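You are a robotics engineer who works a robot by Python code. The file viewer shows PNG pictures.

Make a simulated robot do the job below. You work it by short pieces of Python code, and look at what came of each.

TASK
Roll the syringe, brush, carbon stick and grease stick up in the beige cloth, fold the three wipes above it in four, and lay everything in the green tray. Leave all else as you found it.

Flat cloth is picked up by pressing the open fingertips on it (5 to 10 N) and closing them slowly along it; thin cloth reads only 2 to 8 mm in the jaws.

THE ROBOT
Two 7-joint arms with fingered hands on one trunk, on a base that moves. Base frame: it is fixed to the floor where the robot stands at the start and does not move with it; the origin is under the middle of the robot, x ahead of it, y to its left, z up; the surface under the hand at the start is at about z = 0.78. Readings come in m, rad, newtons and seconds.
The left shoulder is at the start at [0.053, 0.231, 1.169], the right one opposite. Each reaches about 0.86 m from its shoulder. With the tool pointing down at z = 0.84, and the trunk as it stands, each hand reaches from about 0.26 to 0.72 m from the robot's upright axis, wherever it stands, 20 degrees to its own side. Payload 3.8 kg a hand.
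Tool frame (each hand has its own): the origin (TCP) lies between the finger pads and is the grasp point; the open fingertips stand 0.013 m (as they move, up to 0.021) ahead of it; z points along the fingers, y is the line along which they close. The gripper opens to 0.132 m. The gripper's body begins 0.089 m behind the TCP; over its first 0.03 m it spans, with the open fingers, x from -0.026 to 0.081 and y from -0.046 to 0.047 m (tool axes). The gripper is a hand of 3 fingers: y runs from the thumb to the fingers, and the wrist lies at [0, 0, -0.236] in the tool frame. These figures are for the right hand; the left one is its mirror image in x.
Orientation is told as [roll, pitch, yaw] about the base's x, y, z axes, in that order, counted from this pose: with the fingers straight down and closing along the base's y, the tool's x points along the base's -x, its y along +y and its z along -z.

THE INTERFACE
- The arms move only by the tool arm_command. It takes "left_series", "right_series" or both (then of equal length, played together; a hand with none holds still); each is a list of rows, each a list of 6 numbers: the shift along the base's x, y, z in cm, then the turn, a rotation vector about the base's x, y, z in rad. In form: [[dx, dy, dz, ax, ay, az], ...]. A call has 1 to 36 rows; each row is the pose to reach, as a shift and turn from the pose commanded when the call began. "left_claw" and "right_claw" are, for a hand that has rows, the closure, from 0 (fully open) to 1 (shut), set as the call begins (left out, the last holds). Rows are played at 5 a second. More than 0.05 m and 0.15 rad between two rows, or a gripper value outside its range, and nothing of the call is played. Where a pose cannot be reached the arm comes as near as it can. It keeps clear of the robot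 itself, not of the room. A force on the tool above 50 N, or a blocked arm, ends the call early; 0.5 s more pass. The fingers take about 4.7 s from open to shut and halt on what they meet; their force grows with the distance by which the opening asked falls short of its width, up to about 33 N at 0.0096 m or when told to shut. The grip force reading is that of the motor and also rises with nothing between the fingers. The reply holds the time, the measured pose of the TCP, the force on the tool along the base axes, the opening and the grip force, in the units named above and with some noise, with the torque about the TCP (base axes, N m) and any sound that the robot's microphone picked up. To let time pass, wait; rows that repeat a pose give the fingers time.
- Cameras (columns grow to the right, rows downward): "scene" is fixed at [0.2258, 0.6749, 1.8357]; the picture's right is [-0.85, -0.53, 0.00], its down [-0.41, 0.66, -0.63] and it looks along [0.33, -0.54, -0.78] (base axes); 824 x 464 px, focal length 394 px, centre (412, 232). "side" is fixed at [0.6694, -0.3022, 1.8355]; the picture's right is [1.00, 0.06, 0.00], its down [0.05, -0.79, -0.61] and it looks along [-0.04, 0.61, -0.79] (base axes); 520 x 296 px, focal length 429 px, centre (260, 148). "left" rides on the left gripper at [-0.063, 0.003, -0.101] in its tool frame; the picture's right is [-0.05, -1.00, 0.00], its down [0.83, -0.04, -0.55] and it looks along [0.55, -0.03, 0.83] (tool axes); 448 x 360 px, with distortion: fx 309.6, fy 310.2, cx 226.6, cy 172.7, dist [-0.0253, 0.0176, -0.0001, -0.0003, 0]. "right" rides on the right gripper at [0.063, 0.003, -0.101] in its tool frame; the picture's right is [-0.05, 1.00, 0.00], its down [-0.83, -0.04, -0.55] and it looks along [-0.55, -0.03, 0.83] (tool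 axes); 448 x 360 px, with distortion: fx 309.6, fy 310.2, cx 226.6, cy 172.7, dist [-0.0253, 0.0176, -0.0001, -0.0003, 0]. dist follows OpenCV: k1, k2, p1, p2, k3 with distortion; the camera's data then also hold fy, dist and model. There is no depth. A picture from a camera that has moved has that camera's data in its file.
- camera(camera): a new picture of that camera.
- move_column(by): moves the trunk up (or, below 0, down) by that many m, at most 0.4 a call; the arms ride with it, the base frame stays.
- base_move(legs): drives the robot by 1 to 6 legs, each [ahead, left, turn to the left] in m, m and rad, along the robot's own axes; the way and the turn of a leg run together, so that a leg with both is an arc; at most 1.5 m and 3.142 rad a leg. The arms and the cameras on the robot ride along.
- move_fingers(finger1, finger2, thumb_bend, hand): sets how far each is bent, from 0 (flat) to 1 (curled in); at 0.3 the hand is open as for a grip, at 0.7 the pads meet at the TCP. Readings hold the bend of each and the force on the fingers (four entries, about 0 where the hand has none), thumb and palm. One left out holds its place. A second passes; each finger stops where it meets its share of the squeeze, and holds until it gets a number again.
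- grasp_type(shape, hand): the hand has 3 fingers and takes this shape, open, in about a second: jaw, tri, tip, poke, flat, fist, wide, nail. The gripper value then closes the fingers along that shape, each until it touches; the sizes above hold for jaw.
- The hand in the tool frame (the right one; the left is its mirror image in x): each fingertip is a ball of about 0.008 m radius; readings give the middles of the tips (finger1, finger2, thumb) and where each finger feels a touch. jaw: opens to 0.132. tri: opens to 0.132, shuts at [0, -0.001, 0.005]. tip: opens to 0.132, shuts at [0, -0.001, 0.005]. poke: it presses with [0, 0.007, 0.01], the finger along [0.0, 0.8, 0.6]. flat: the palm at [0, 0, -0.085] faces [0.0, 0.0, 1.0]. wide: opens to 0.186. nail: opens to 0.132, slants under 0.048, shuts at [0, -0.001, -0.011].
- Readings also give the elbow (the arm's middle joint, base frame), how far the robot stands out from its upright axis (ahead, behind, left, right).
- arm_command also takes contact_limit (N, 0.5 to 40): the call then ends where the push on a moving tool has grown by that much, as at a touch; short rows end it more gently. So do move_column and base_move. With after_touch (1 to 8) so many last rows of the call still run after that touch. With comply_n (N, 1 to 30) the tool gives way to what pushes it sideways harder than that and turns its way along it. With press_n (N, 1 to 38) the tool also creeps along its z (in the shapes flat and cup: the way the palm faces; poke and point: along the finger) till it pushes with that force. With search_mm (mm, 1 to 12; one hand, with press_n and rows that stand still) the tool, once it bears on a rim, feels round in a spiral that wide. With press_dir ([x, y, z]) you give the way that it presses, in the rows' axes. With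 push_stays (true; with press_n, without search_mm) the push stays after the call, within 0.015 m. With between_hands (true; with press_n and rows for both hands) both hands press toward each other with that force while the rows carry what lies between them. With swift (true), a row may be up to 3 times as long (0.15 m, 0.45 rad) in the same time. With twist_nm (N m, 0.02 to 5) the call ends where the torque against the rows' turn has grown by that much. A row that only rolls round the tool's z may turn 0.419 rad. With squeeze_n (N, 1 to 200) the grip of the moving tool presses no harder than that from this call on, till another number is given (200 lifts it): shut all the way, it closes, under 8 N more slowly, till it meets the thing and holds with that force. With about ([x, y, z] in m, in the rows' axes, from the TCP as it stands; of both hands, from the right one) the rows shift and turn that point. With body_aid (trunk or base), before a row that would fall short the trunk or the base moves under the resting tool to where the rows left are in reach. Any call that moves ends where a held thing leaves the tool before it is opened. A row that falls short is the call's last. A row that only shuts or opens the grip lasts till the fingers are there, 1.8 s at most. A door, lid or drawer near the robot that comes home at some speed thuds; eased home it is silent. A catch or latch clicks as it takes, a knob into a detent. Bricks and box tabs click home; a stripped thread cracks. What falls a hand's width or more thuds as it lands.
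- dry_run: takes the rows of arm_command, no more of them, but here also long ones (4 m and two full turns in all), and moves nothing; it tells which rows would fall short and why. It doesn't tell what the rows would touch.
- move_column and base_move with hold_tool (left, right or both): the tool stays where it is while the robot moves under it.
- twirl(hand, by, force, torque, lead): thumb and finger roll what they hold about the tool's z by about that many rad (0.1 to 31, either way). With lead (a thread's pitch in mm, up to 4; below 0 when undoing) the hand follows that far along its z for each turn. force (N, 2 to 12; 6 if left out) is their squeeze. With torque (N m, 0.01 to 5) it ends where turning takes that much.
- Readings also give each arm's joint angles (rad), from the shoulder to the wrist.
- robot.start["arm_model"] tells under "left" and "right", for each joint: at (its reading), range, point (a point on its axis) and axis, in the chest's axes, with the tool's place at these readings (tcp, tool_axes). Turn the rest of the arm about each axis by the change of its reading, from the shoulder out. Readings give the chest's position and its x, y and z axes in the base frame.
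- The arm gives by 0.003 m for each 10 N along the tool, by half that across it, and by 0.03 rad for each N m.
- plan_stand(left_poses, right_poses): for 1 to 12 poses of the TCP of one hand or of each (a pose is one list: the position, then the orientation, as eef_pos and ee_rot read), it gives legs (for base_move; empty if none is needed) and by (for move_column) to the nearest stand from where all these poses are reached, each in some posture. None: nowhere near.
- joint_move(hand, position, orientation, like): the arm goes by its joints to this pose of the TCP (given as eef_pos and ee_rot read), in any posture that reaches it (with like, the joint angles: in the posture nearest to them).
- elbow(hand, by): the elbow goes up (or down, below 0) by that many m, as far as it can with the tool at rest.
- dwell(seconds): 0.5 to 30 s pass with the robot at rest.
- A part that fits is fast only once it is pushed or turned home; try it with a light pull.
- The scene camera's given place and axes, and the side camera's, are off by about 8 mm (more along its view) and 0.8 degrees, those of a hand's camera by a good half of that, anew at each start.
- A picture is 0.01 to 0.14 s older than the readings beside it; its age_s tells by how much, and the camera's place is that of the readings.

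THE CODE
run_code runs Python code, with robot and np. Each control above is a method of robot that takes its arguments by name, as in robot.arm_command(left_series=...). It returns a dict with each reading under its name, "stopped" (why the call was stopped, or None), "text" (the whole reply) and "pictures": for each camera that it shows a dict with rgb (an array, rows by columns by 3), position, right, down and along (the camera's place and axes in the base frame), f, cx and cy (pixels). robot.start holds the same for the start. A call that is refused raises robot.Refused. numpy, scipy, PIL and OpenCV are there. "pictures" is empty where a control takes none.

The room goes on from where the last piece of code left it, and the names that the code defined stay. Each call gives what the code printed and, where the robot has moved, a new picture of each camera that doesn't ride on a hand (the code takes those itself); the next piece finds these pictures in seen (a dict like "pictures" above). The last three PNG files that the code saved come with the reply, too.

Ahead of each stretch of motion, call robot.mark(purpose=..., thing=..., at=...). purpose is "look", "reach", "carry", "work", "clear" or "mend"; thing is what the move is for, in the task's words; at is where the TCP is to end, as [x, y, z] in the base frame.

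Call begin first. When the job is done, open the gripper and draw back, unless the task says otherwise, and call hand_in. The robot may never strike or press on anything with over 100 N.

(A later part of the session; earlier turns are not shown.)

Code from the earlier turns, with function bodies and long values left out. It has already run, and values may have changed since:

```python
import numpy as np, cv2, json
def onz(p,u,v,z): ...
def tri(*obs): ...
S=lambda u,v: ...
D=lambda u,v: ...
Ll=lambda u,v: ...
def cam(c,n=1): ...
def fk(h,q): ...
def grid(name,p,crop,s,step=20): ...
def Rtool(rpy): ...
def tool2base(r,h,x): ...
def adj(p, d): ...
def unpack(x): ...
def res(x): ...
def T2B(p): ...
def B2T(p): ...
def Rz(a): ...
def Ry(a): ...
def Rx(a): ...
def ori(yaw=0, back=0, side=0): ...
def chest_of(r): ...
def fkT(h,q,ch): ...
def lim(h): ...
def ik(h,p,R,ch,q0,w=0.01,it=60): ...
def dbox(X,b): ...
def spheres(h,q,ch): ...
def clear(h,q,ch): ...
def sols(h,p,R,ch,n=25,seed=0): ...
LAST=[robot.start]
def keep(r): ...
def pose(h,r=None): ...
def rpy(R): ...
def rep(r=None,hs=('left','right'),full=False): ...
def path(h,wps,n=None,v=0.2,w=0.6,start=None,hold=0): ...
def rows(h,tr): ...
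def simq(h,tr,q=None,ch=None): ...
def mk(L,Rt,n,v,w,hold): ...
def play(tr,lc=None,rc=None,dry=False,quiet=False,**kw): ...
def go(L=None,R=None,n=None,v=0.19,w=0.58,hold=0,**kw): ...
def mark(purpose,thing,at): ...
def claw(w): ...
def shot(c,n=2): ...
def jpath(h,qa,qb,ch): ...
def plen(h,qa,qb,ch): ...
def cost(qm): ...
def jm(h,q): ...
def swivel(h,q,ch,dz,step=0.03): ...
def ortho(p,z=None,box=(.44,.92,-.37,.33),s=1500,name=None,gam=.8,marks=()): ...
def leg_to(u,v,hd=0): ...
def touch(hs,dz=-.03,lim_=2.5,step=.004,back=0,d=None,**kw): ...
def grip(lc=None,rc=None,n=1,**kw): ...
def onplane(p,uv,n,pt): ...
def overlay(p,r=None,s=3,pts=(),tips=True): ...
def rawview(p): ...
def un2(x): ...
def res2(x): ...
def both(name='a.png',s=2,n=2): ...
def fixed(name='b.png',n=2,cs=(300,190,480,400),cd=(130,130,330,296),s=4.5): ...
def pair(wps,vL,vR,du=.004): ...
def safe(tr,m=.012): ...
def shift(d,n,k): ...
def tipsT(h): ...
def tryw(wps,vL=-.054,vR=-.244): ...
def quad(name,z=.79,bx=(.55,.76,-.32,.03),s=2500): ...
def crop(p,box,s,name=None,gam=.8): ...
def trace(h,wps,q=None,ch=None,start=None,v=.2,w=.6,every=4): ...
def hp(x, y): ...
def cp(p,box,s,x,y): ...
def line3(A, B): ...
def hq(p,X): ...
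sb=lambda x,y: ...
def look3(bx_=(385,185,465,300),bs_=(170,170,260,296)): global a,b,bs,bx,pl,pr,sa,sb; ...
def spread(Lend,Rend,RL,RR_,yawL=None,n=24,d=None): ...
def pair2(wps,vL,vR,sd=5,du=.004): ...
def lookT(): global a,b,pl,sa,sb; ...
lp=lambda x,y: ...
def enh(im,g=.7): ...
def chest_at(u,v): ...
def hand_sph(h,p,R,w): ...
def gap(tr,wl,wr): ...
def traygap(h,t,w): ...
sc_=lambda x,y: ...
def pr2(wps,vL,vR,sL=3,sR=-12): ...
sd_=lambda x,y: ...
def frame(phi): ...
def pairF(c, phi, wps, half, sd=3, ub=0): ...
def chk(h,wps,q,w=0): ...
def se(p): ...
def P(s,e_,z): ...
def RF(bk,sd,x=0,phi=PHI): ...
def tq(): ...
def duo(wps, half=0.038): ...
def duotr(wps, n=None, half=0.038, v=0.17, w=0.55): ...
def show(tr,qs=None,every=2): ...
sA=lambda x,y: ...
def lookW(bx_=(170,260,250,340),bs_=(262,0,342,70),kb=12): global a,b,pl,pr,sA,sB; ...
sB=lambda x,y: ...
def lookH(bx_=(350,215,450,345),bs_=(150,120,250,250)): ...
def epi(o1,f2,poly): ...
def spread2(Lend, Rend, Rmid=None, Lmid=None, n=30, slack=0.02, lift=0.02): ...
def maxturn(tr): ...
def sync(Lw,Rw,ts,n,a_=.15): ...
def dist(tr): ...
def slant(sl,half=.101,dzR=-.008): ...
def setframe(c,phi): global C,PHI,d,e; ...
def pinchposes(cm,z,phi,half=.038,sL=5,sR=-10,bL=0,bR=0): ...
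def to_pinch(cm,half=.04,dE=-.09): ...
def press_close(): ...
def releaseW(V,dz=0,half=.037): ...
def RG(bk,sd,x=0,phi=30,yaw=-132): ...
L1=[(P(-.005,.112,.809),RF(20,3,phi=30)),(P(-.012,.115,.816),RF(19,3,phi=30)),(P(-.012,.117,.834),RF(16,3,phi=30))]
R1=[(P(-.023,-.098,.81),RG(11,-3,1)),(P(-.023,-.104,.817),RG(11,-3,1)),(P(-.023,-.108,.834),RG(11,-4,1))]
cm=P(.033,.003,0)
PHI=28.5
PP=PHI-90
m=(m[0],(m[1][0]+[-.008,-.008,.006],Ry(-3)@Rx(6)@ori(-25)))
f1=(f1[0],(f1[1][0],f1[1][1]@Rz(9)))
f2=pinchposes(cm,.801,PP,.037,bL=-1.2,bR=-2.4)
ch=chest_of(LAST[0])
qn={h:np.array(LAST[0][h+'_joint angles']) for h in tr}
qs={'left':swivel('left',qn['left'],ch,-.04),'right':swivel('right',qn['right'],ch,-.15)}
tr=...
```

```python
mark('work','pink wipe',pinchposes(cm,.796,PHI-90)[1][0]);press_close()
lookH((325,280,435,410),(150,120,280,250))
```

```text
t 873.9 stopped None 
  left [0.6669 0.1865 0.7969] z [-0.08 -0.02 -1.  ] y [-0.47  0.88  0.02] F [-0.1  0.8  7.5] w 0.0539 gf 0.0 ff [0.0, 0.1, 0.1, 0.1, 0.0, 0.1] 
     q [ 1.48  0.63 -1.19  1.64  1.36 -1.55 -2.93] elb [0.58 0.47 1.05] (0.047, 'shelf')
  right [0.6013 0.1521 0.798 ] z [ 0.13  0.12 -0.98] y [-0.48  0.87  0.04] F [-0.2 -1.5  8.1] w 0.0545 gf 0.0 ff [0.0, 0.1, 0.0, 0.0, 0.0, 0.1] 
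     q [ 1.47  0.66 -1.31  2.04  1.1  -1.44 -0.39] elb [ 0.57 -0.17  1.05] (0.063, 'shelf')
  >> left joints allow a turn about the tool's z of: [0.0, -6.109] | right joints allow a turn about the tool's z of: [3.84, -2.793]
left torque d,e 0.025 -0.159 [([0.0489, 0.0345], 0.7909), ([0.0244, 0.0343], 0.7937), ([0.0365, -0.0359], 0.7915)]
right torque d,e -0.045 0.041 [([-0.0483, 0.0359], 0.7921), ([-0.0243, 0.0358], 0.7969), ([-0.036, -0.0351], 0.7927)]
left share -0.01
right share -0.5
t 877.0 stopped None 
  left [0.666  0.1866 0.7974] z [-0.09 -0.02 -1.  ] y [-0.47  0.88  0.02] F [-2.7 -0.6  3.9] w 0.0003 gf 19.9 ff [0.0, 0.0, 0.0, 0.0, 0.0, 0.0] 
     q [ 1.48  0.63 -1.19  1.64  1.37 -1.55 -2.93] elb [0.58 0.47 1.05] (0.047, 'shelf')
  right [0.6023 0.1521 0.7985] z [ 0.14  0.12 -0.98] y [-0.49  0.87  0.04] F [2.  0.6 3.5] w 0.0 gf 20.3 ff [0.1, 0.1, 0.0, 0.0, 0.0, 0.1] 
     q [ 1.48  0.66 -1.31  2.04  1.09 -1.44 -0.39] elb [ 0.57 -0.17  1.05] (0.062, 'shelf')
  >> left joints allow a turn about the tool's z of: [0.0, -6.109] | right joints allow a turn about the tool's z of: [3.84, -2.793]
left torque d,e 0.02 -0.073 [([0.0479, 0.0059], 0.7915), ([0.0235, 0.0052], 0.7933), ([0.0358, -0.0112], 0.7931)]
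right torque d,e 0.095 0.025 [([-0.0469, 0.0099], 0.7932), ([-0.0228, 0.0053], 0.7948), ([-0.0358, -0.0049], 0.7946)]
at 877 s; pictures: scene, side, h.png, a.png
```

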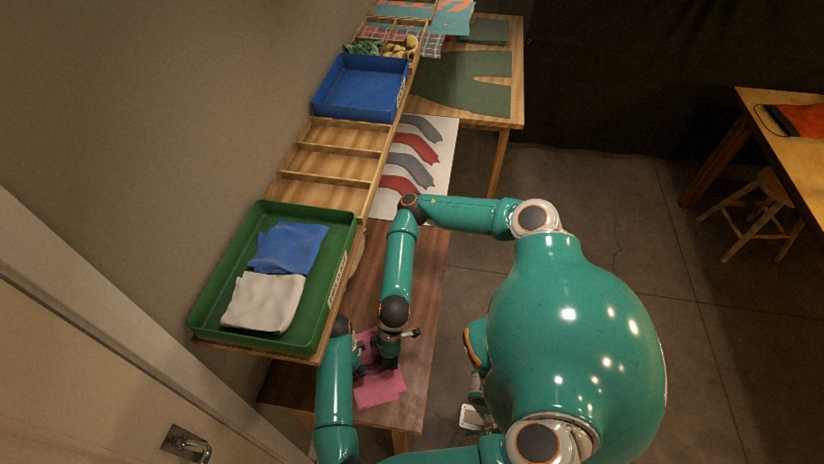

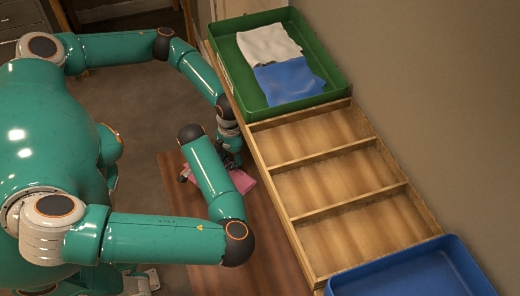

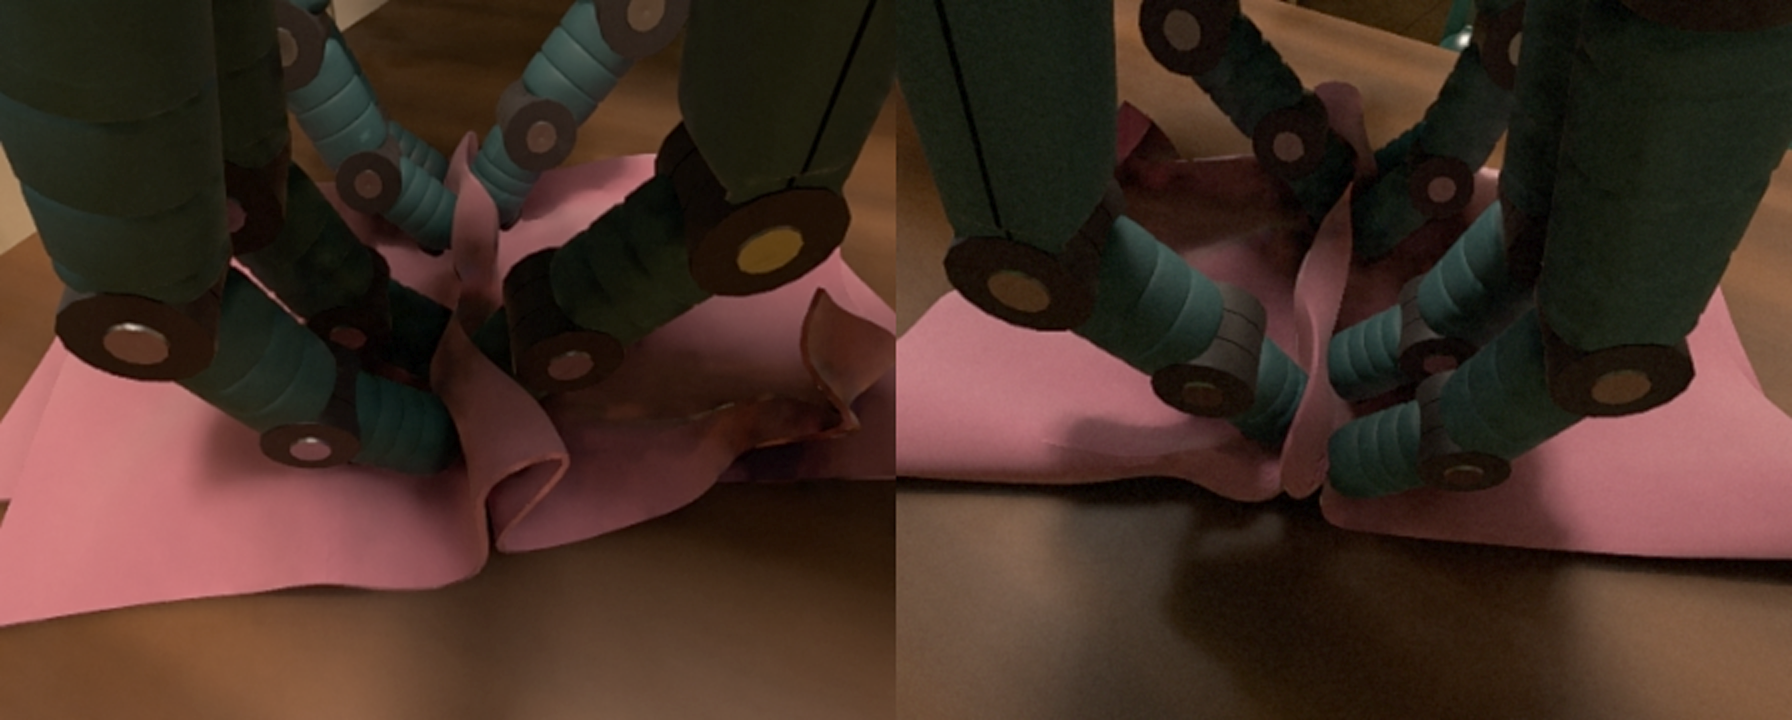

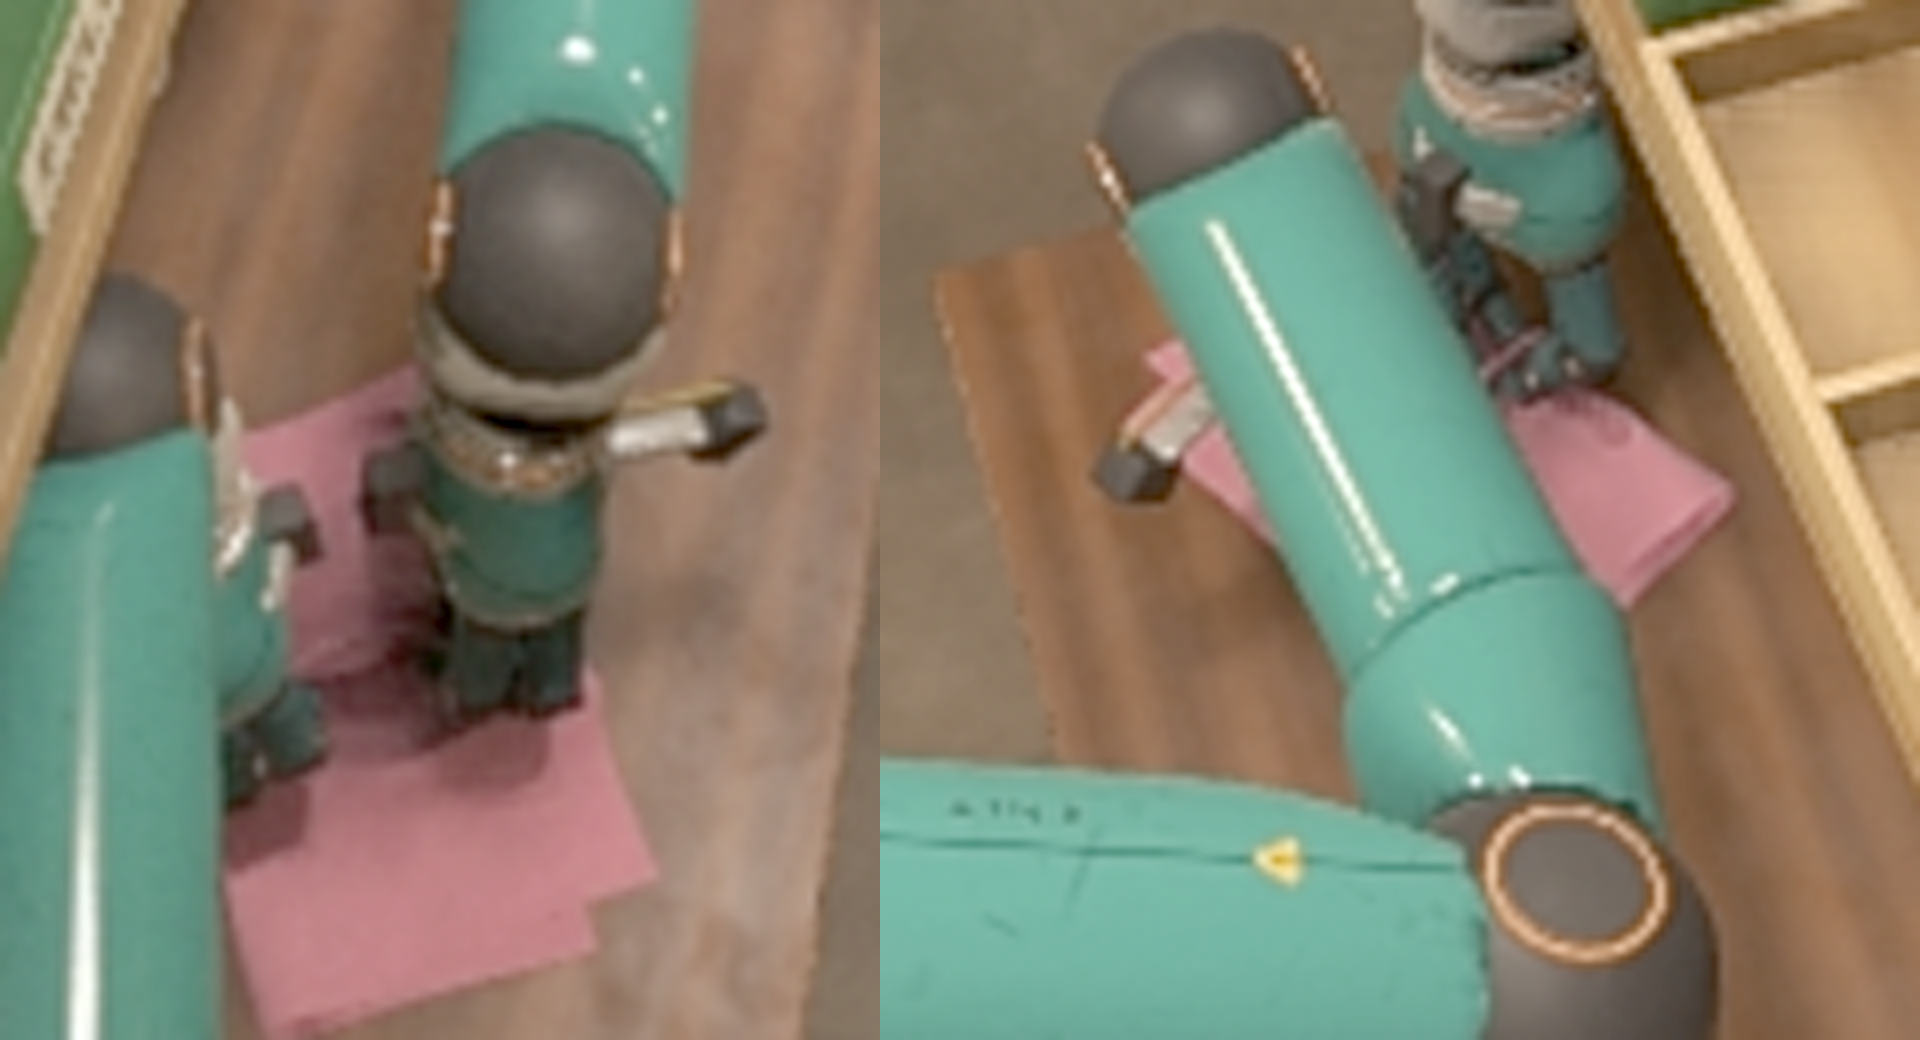

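```python
W1=[(.626,.167,.813,-61,0,3,-13),(.604,.161,.843,-56,3,-2,-17),(.58,.15,.892,-42,5,-1,-17),(.563,.134,.95,-18,6,4,-13),(.554,.122,1.0,0,6,9,-9)]
tr=duotr(W1,n=18,half=.0355);print(gap(tr,0,0),maxturn(tr))
if safe(tr) and gap(tr,0,0)[0]>.005:
    mark('work','pink wipe',tr['right'][-1][0]);play(tr,lc=1,rc=1);shot('scene',2);pl,pr=both('h.png',n=3)
```

```text
(np.float64(0.01), 3) 0.08149121316099725
  sim left 18 (array([ 1.68,  0.68, -0.86,  2.23,  1.57, -1.8 , -1.27]), array([0.59, 0.47, 1.13]), (0.022, 'shelf'), np.float64(0.0001))
  sim right 18 (array([ 1.81,  1.02, -1.03,  2.35,  1.71, -1.54, -1.39]), array([ 0.55, -0.25,  1.19]), (0.025, 'shelf'), np.float64(0.0))
t 881.3 stopped None 
  left [0.5545 0.1579 0.9983] z [ 0.1  -0.16 -0.98] y [-0.99 -0.01 -0.1 ] F [-0.7 -2.3 -0.7] w 0.0003 gf 20.0 ff [0.0, 0.0, 0.0, 0.0, 0.0, 0.0] 
     q [ 1.74  0.72 -0.92  2.23  1.59 -1.73 -1.27] elb [0.59 0.47 1.14] (0.047, 'shelf')
  right [0.5532 0.0869 0.998 ] z [ 0.11  0.15 -0.98] y [-0.99  0.02 -0.1 ] F [0.8 1.9 0. ] w 0.0 gf 19.9 ff [0.0, 0.1, 0.0, 0.1, 0.0, 0.1] 
     q [ 1.8   1.01 -1.02  2.35  1.7  -1.56 -1.37] elb [ 0.56 -0.24  1.19] (0.043, 'shelf')
  >> left joints allow a turn about the tool's z of: [1.745, -4.189] | right joints allow a turn about the tool's z of: [4.363, -1.571]
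at 882 s; pictures: scene, side, h.png
```

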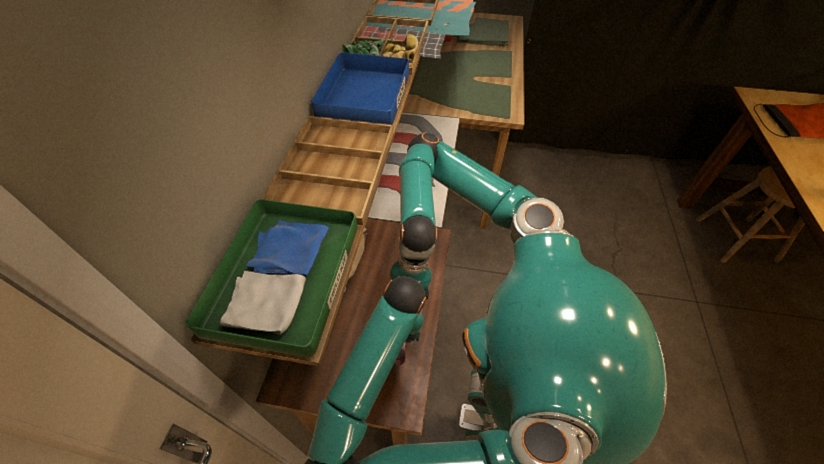

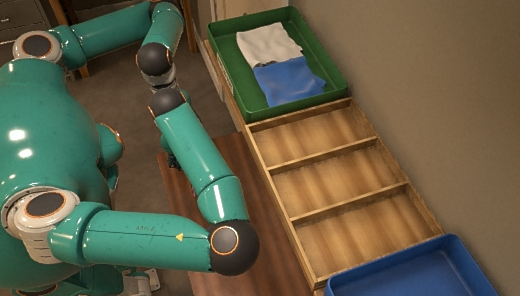

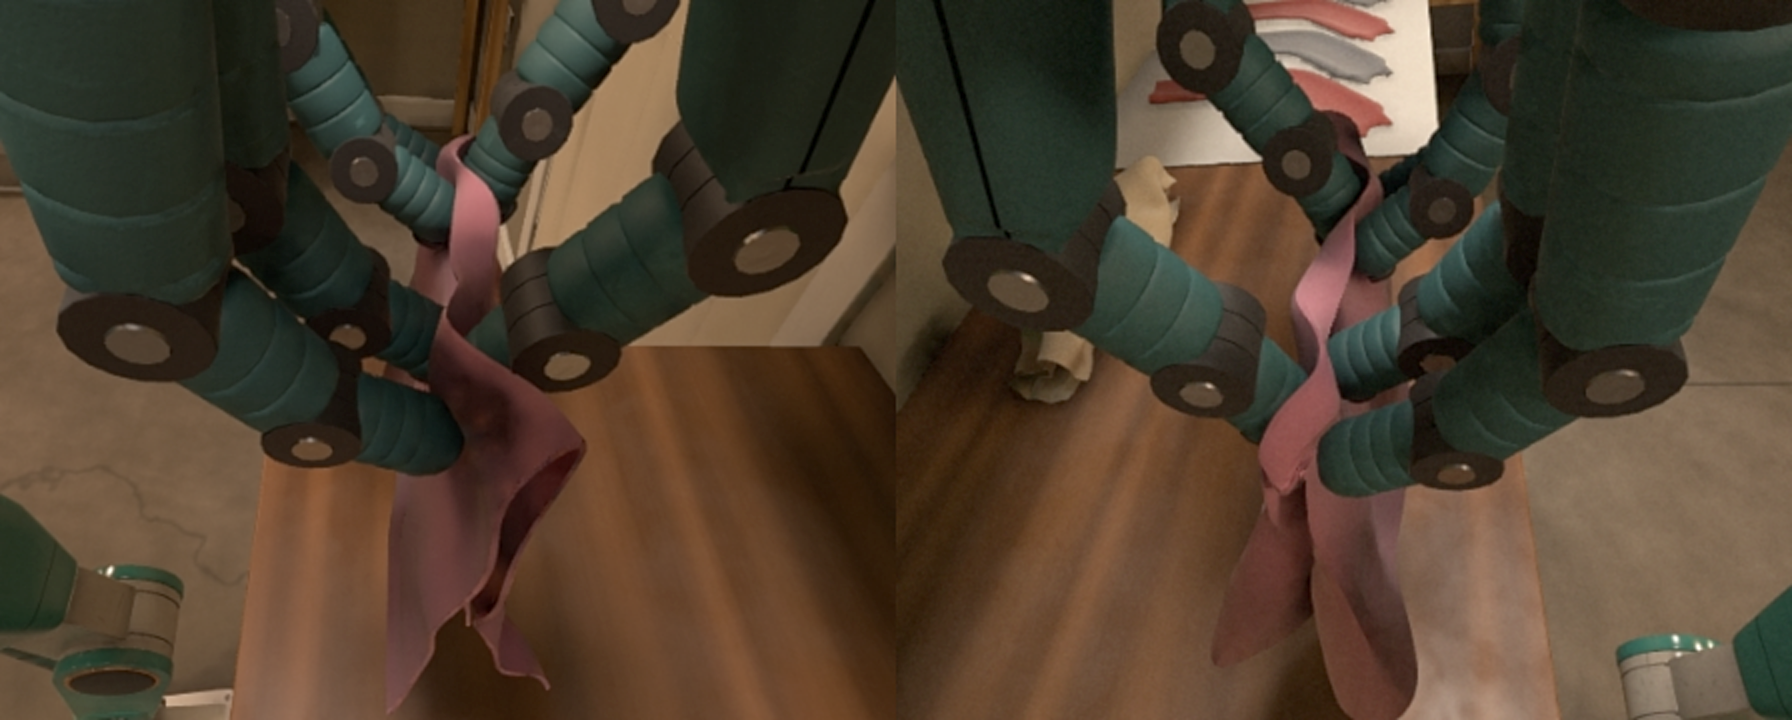

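```python
V=.094
W2=[(.553,.118,1.1,0,6,9.5,-9.5),(.56,.113,1.22,0,9,9.5,-9.5),(.595,.105,1.34,0,18,9.5,-9.5),(.675,.098,1.362,0,28,9.5,-9.5),(.755,V,1.342,0,35,9.5,-9.5),(.815,V,1.315,0,39,9.5,-9.5),(.864,V,1.308,0,41,9.5,-9.5)]
tr=duotr(W2,half=.035,v=.14);print(len(tr['left']),gap(tr,0,0),traygap('left',tr['left'],0),traygap('right',tr['right'],0))
if safe(tr) and gap(tr,0,0)[0]>.005:
    mark('carry','pink wipe',tr['right'][-1][0]);play(tr);shot('scene',2);lookW((195,190,295,290),(270,15,370,115),9)
```

```text
28 (np.float64(0.007), 27) 0.019 0.019
  sim left 28 (array([ 2.42,  0.55, -1.16,  0.89,  1.39, -1.53, -2.18]), array([0.55, 0.36, 1.33]), (0.048, 'shelf'), np.float64(0.0001))
  sim right 28 (array([ 2.34,  0.86, -1.14,  1.16,  1.45, -1.54, -2.24]), array([ 0.54, -0.16,  1.32]), (0.045, 'shelf'), np.float64(0.0001))
t 887.8 stopped None 
  left [0.8646 0.1286 1.3074] z [ 0.66 -0.12 -0.75] y [-0.76 -0.11 -0.65] F [-0.7 -0.7 -0.4] w 0.0006 gf 19.6 ff [0.0, 0.0, 0.0, 0.0, 0.0, 0.0] 
     q [ 2.45  0.56 -1.24  0.89  1.46 -1.49 -2.18] elb [0.55 0.36 1.34] (0.061, 'wall')
  right [0.864  0.0587 1.3079] z [ 0.65  0.12 -0.75] y [-0.76  0.11 -0.64] F [ 0.5  1.5 -1.9] w 0.0 gf 20.2 ff [0.1, 0.1, 0.0, 0.0, 0.0, 0.0] 
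     q [ 2.37  0.87 -1.21  1.15  1.5  -1.5  -2.24] elb [ 0.54 -0.16  1.33] (0.062, 'wall')
  >> left joints allow a turn about the tool's z of: [0.698, -5.236] | right joints allow a turn about the tool's z of: [5.236, -0.698]
at 888 s; pictures: scene, side, h.png, a.png
```

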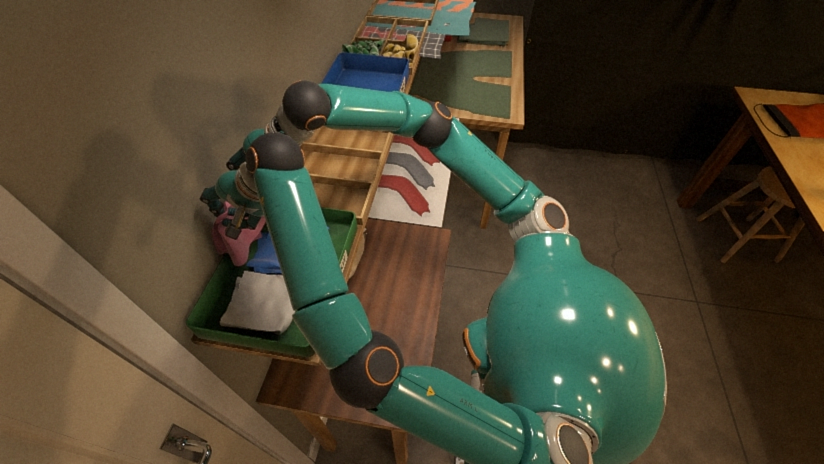

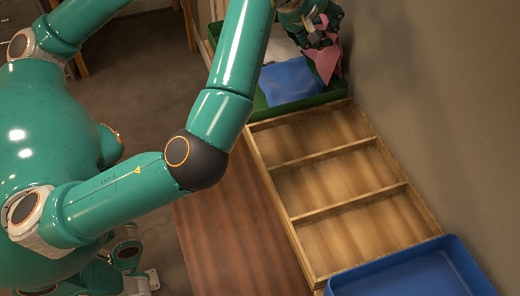

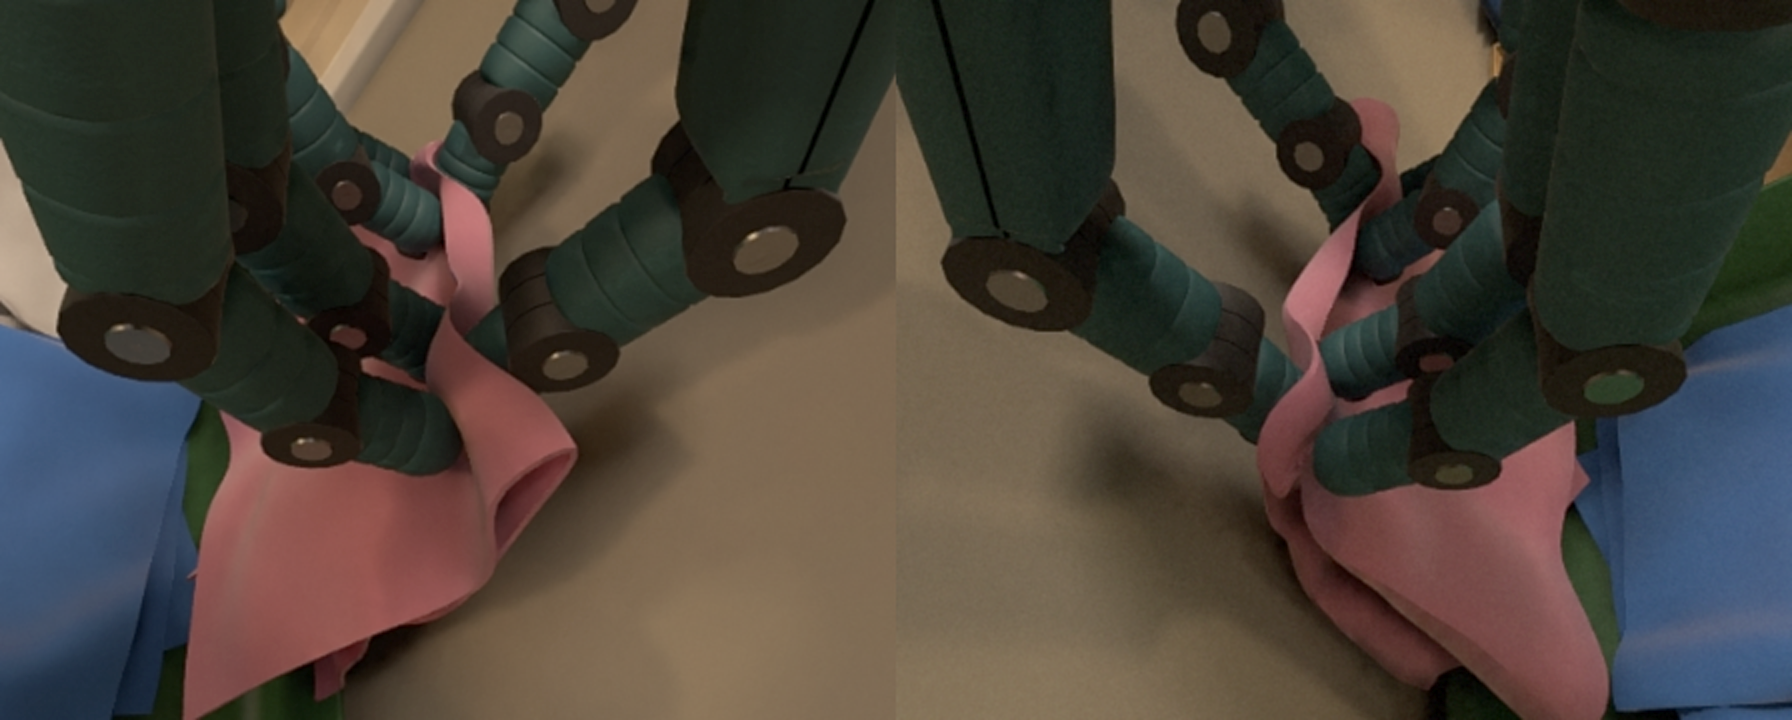

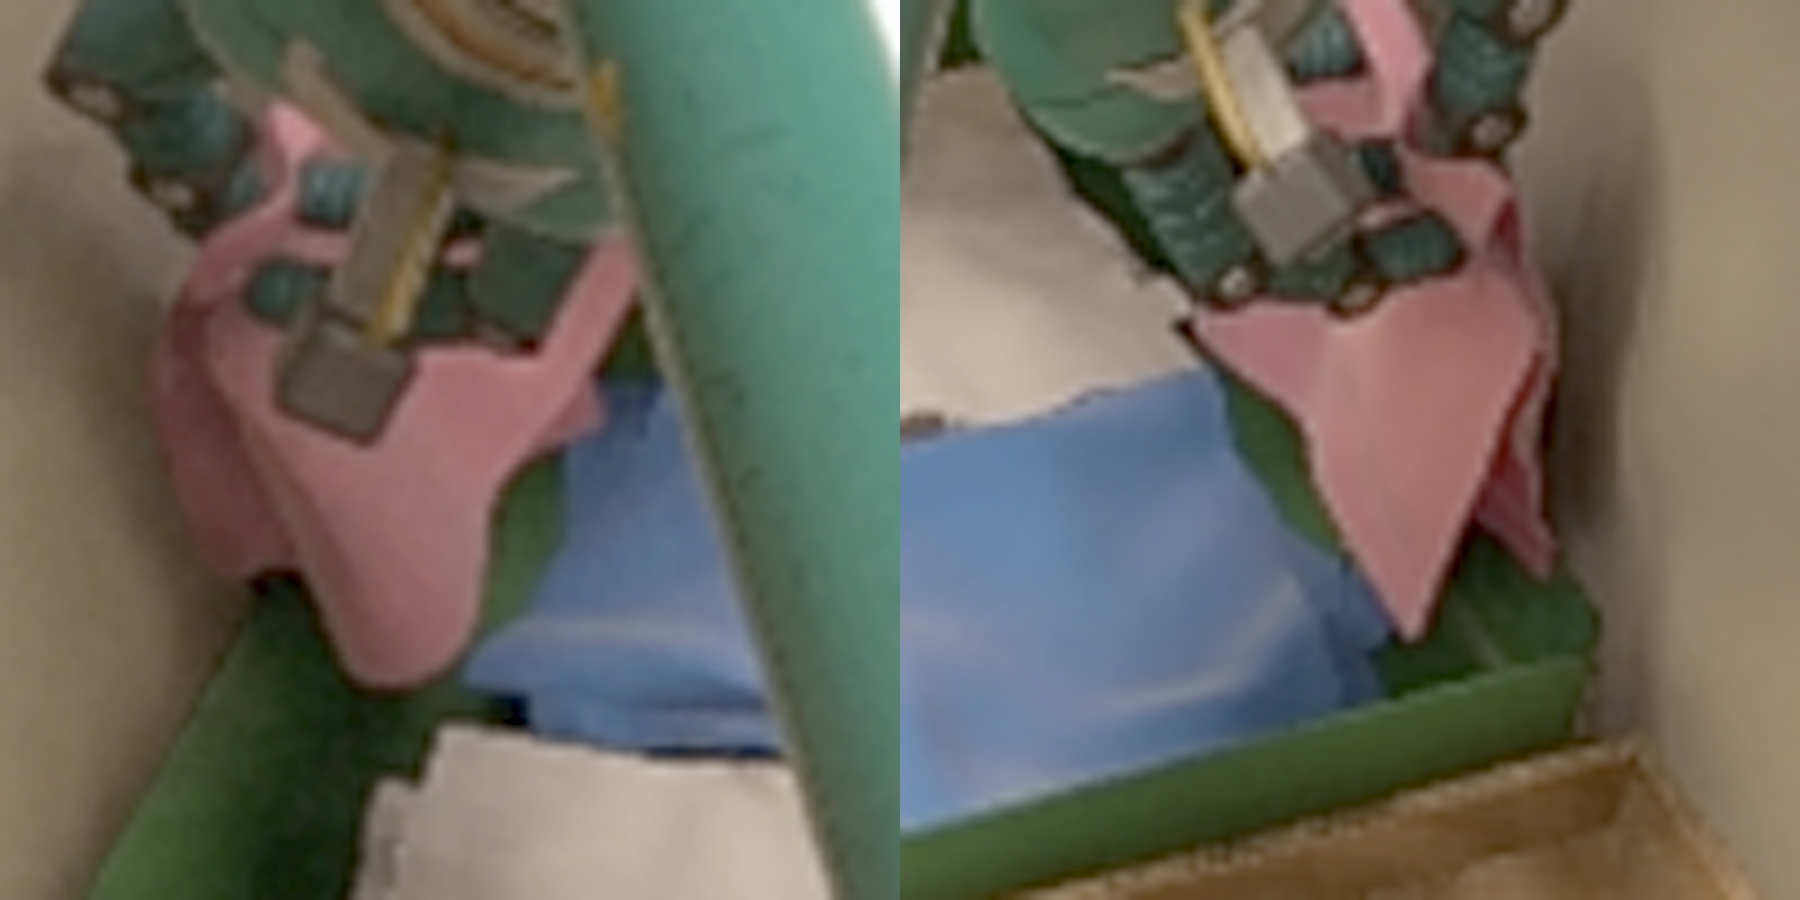

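```python
print('near R',tri(hp(183,719),sB(1410,642)),'inner R',tri(hp(190,577),hp(1590,480)),'far R',tri(hp(316,698),sB(1545,578)))
print('near L',tri(hp(1590,719),sA(440,680)),tri(hp(1590,719),sB(1195,325)))
print('blue far edge',[onz(*sB(x,y),1.172).round(3) for x,y in((1215,372),(1240,470),(1290,540),(1390,620),(1380,695))])
print('blue hump',tri(sB(1290,578),sA(650,335)))
```

```text
near R (array([0.8572, 0.0263, 1.199 ]), [0.00039262167948309767, 0.00039262167948314787]) inner R (array([0.864 , 0.0735, 1.1765]), [7.422077371497217e-05, 7.422077371514102e-05]) far R (array([0.8934, 0.0308, 1.2032]), [0.0010139540375669275, 0.0010139540375669687])
near L (array([0.8707, 0.1511, 1.1737]), [0.0018050327034960976, 0.0018050327034959833]) (array([0.8626, 0.1572, 1.1911]), [0.0024263416976030173, 0.002426341697603445])
blue far edge [array([0.868, 0.158, 1.172]), array([0.859, 0.121, 1.172]), array([0.86 , 0.093, 1.172]), array([0.871, 0.059, 1.172]), array([0.858, 0.036, 1.172])]
blue hump (array([0.8469, 0.0628, 1.1931]), [0.00329678132415547, 0.0032967813241558024])
at 888 s; pictures: none, as the robot has not moved
```

```python
print(pose('left'), pose('right'))
lookW((205,190,305,290),(255,15,355,115),9)
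```

```text
(array([0.8646, 0.1286, 1.3074]), array([[ 0.0017, -0.7556,  0.6551],
       [-0.9861, -0.1101, -0.1245],
       [ 0.1662, -0.6458, -0.7452]])) (array([0.864 , 0.0587, 1.3079]), array([[-0.0003, -0.757 ,  0.6534],
       [-0.9866,  0.1069,  0.1234],
       [-0.1633, -0.6446, -0.7469]]))
at 888 s; pictures: h.png, a.png
```

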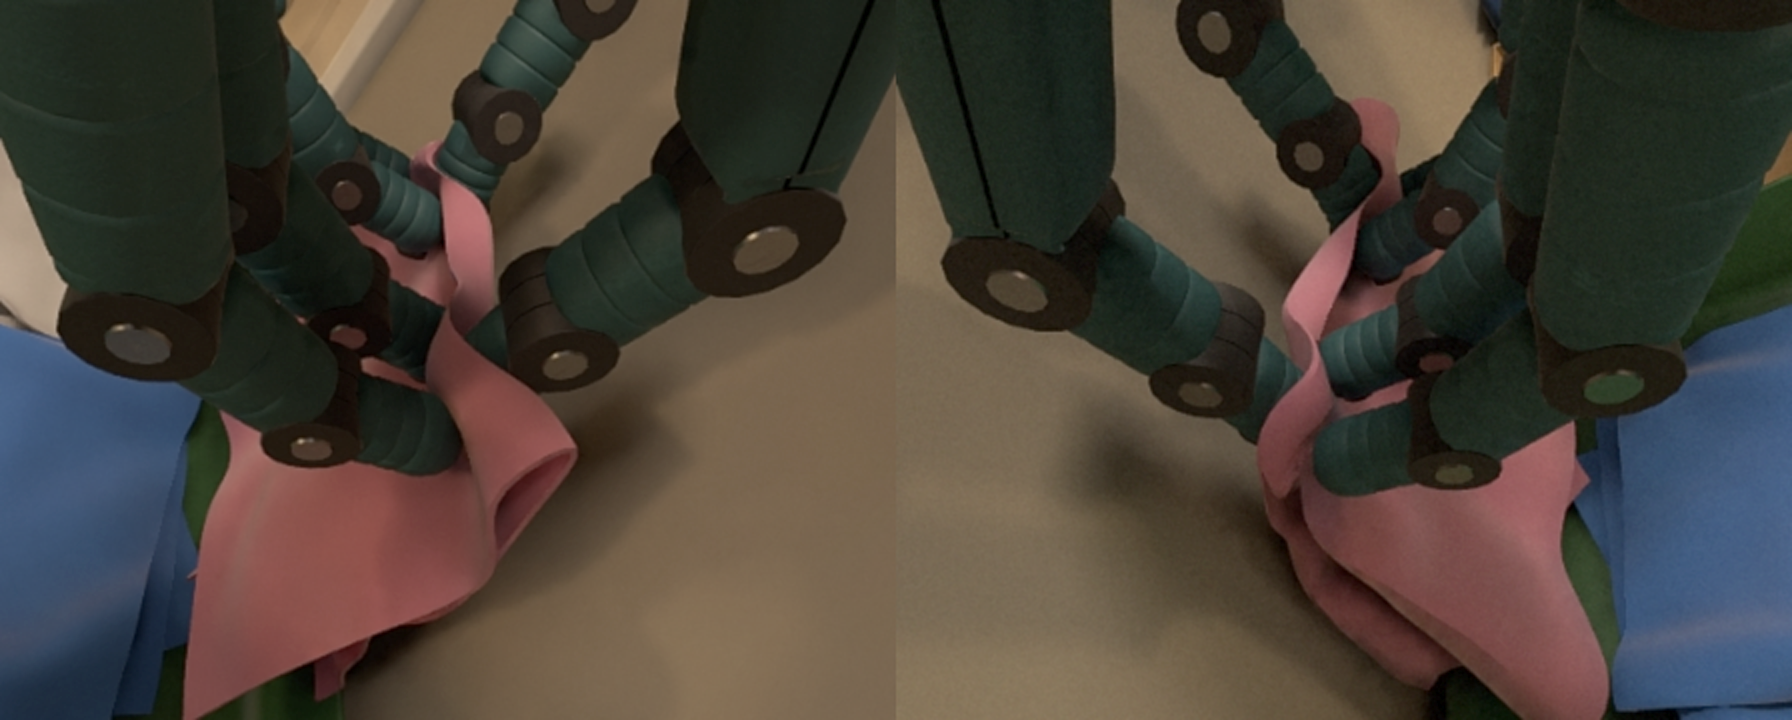

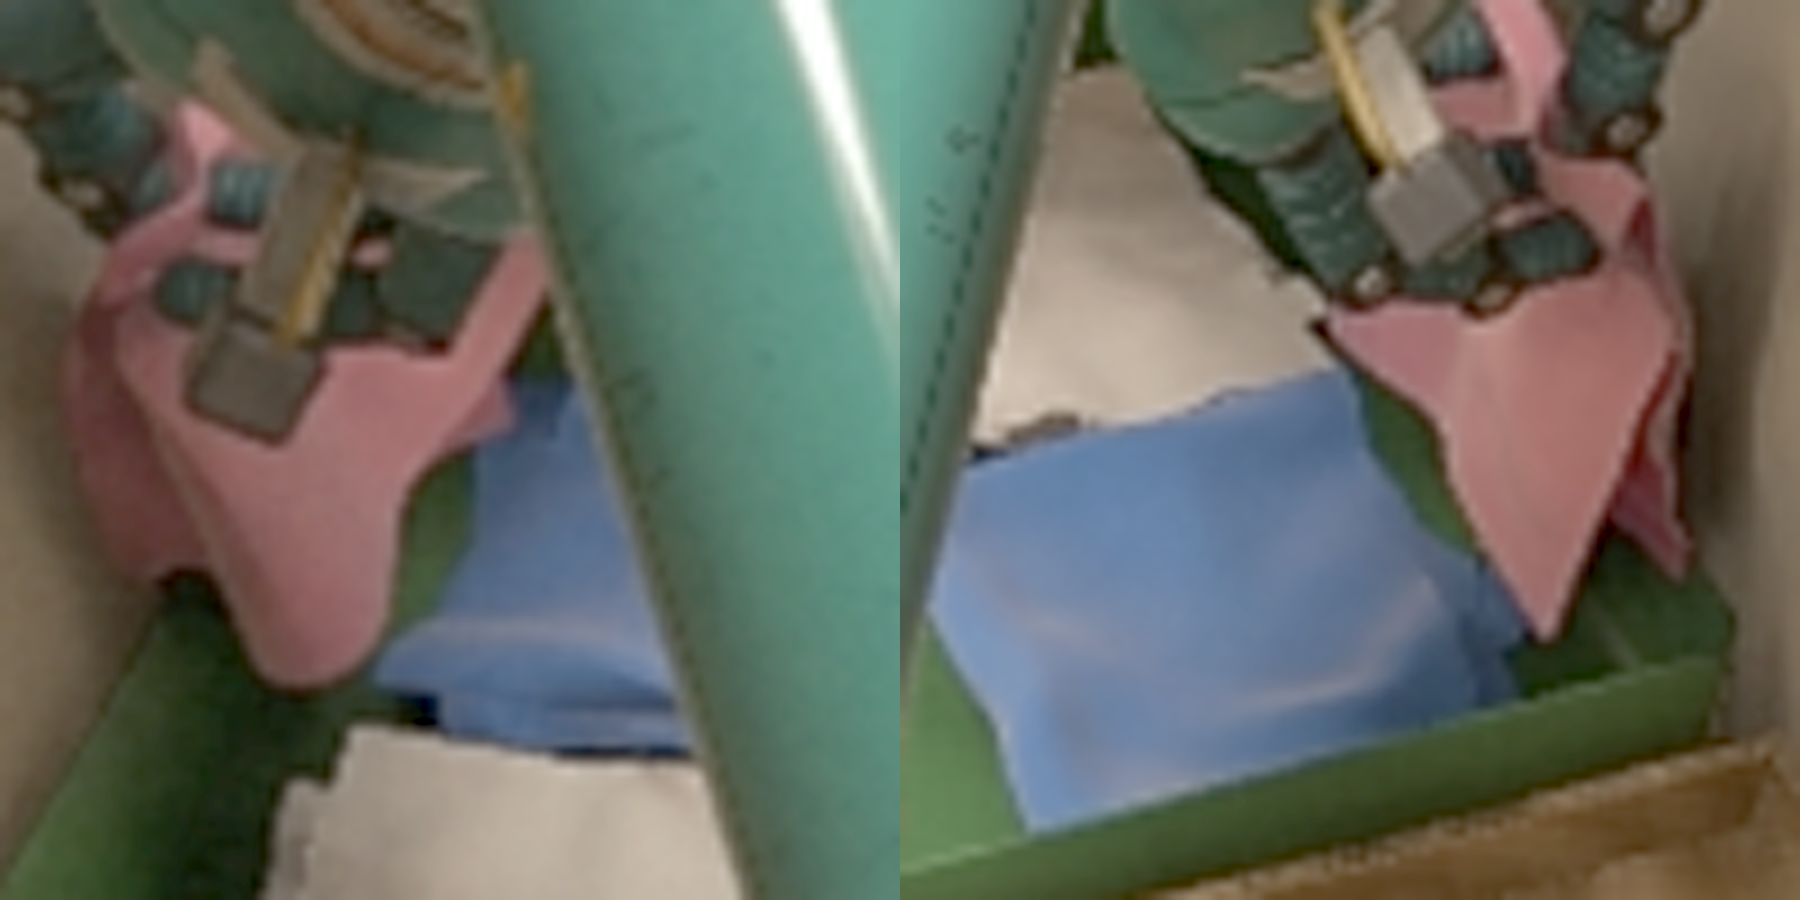

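```python
V=.094
tr=duotr([(.845,V,1.293,0,40,9.5,-9.5),(.815,V,1.269,0,37,9.5,-9.5),(.787,V,1.242,0,33,9.5,-9.5),(.766,V,1.219,0,30,9.5,-9.5),(.757,V,1.203,0,28,9.5,-9.5)],n=14,half=.035)
print(safe(tr),gap(tr,0,0),[traygap(h,tr[h],0) for h in tr])
mark('carry','pink wipe',[.757,V,1.203])
r=play(tr)
lookW((205,190,305,290),(255,15,355,115),9)
```

```text
sim left 14 (array([ 2.31,  0.75, -1.2 ,  1.48,  1.61, -1.58, -1.81]), array([0.56, 0.43, 1.31]), (0.034, 'tray'), np.float64(0.0001))
  sim right 14 (array([ 2.24,  1.07, -1.18,  1.68,  1.67, -1.56, -1.94]), array([ 0.53, -0.23,  1.3 ]), (0.034, 'tray'), np.float64(0.0002))
True (np.float64(0.007), 0) [0.012, 0.012]
t 891.4 stopped None 
  left [0.7565 0.1291 1.2033] z [ 0.47 -0.14 -0.87] y [-0.88 -0.08 -0.46] F [-0.3 -1.2 -0.2] w 0.0006 gf 19.6 ff [0.1, 0.0, 0.1, 0.0, 0.1, 0.0] 
     q [ 2.31  0.75 -1.2   1.48  1.6  -1.58 -1.81] elb [0.56 0.43 1.31] (0.034, 'tray')
  right [0.7569 0.059  1.2031] z [ 0.48  0.15 -0.87] y [-0.88  0.08 -0.47] F [ 0.5  1.5 -1. ] w 0.0 gf 19.4 ff [0.1, 0.0, 0.0, 0.0, 0.0, 0.0] 
     q [ 2.24  1.07 -1.18  1.69  1.66 -1.56 -1.94] elb [ 0.53 -0.23  1.3 ] (0.034, 'tray')
  >> left joints allow a turn about the tool's z of: [1.047, -4.712] | right joints allow a turn about the tool's z of: [4.887, -1.047]
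at 891 s; pictures: scene, side, h.png, a.png
```

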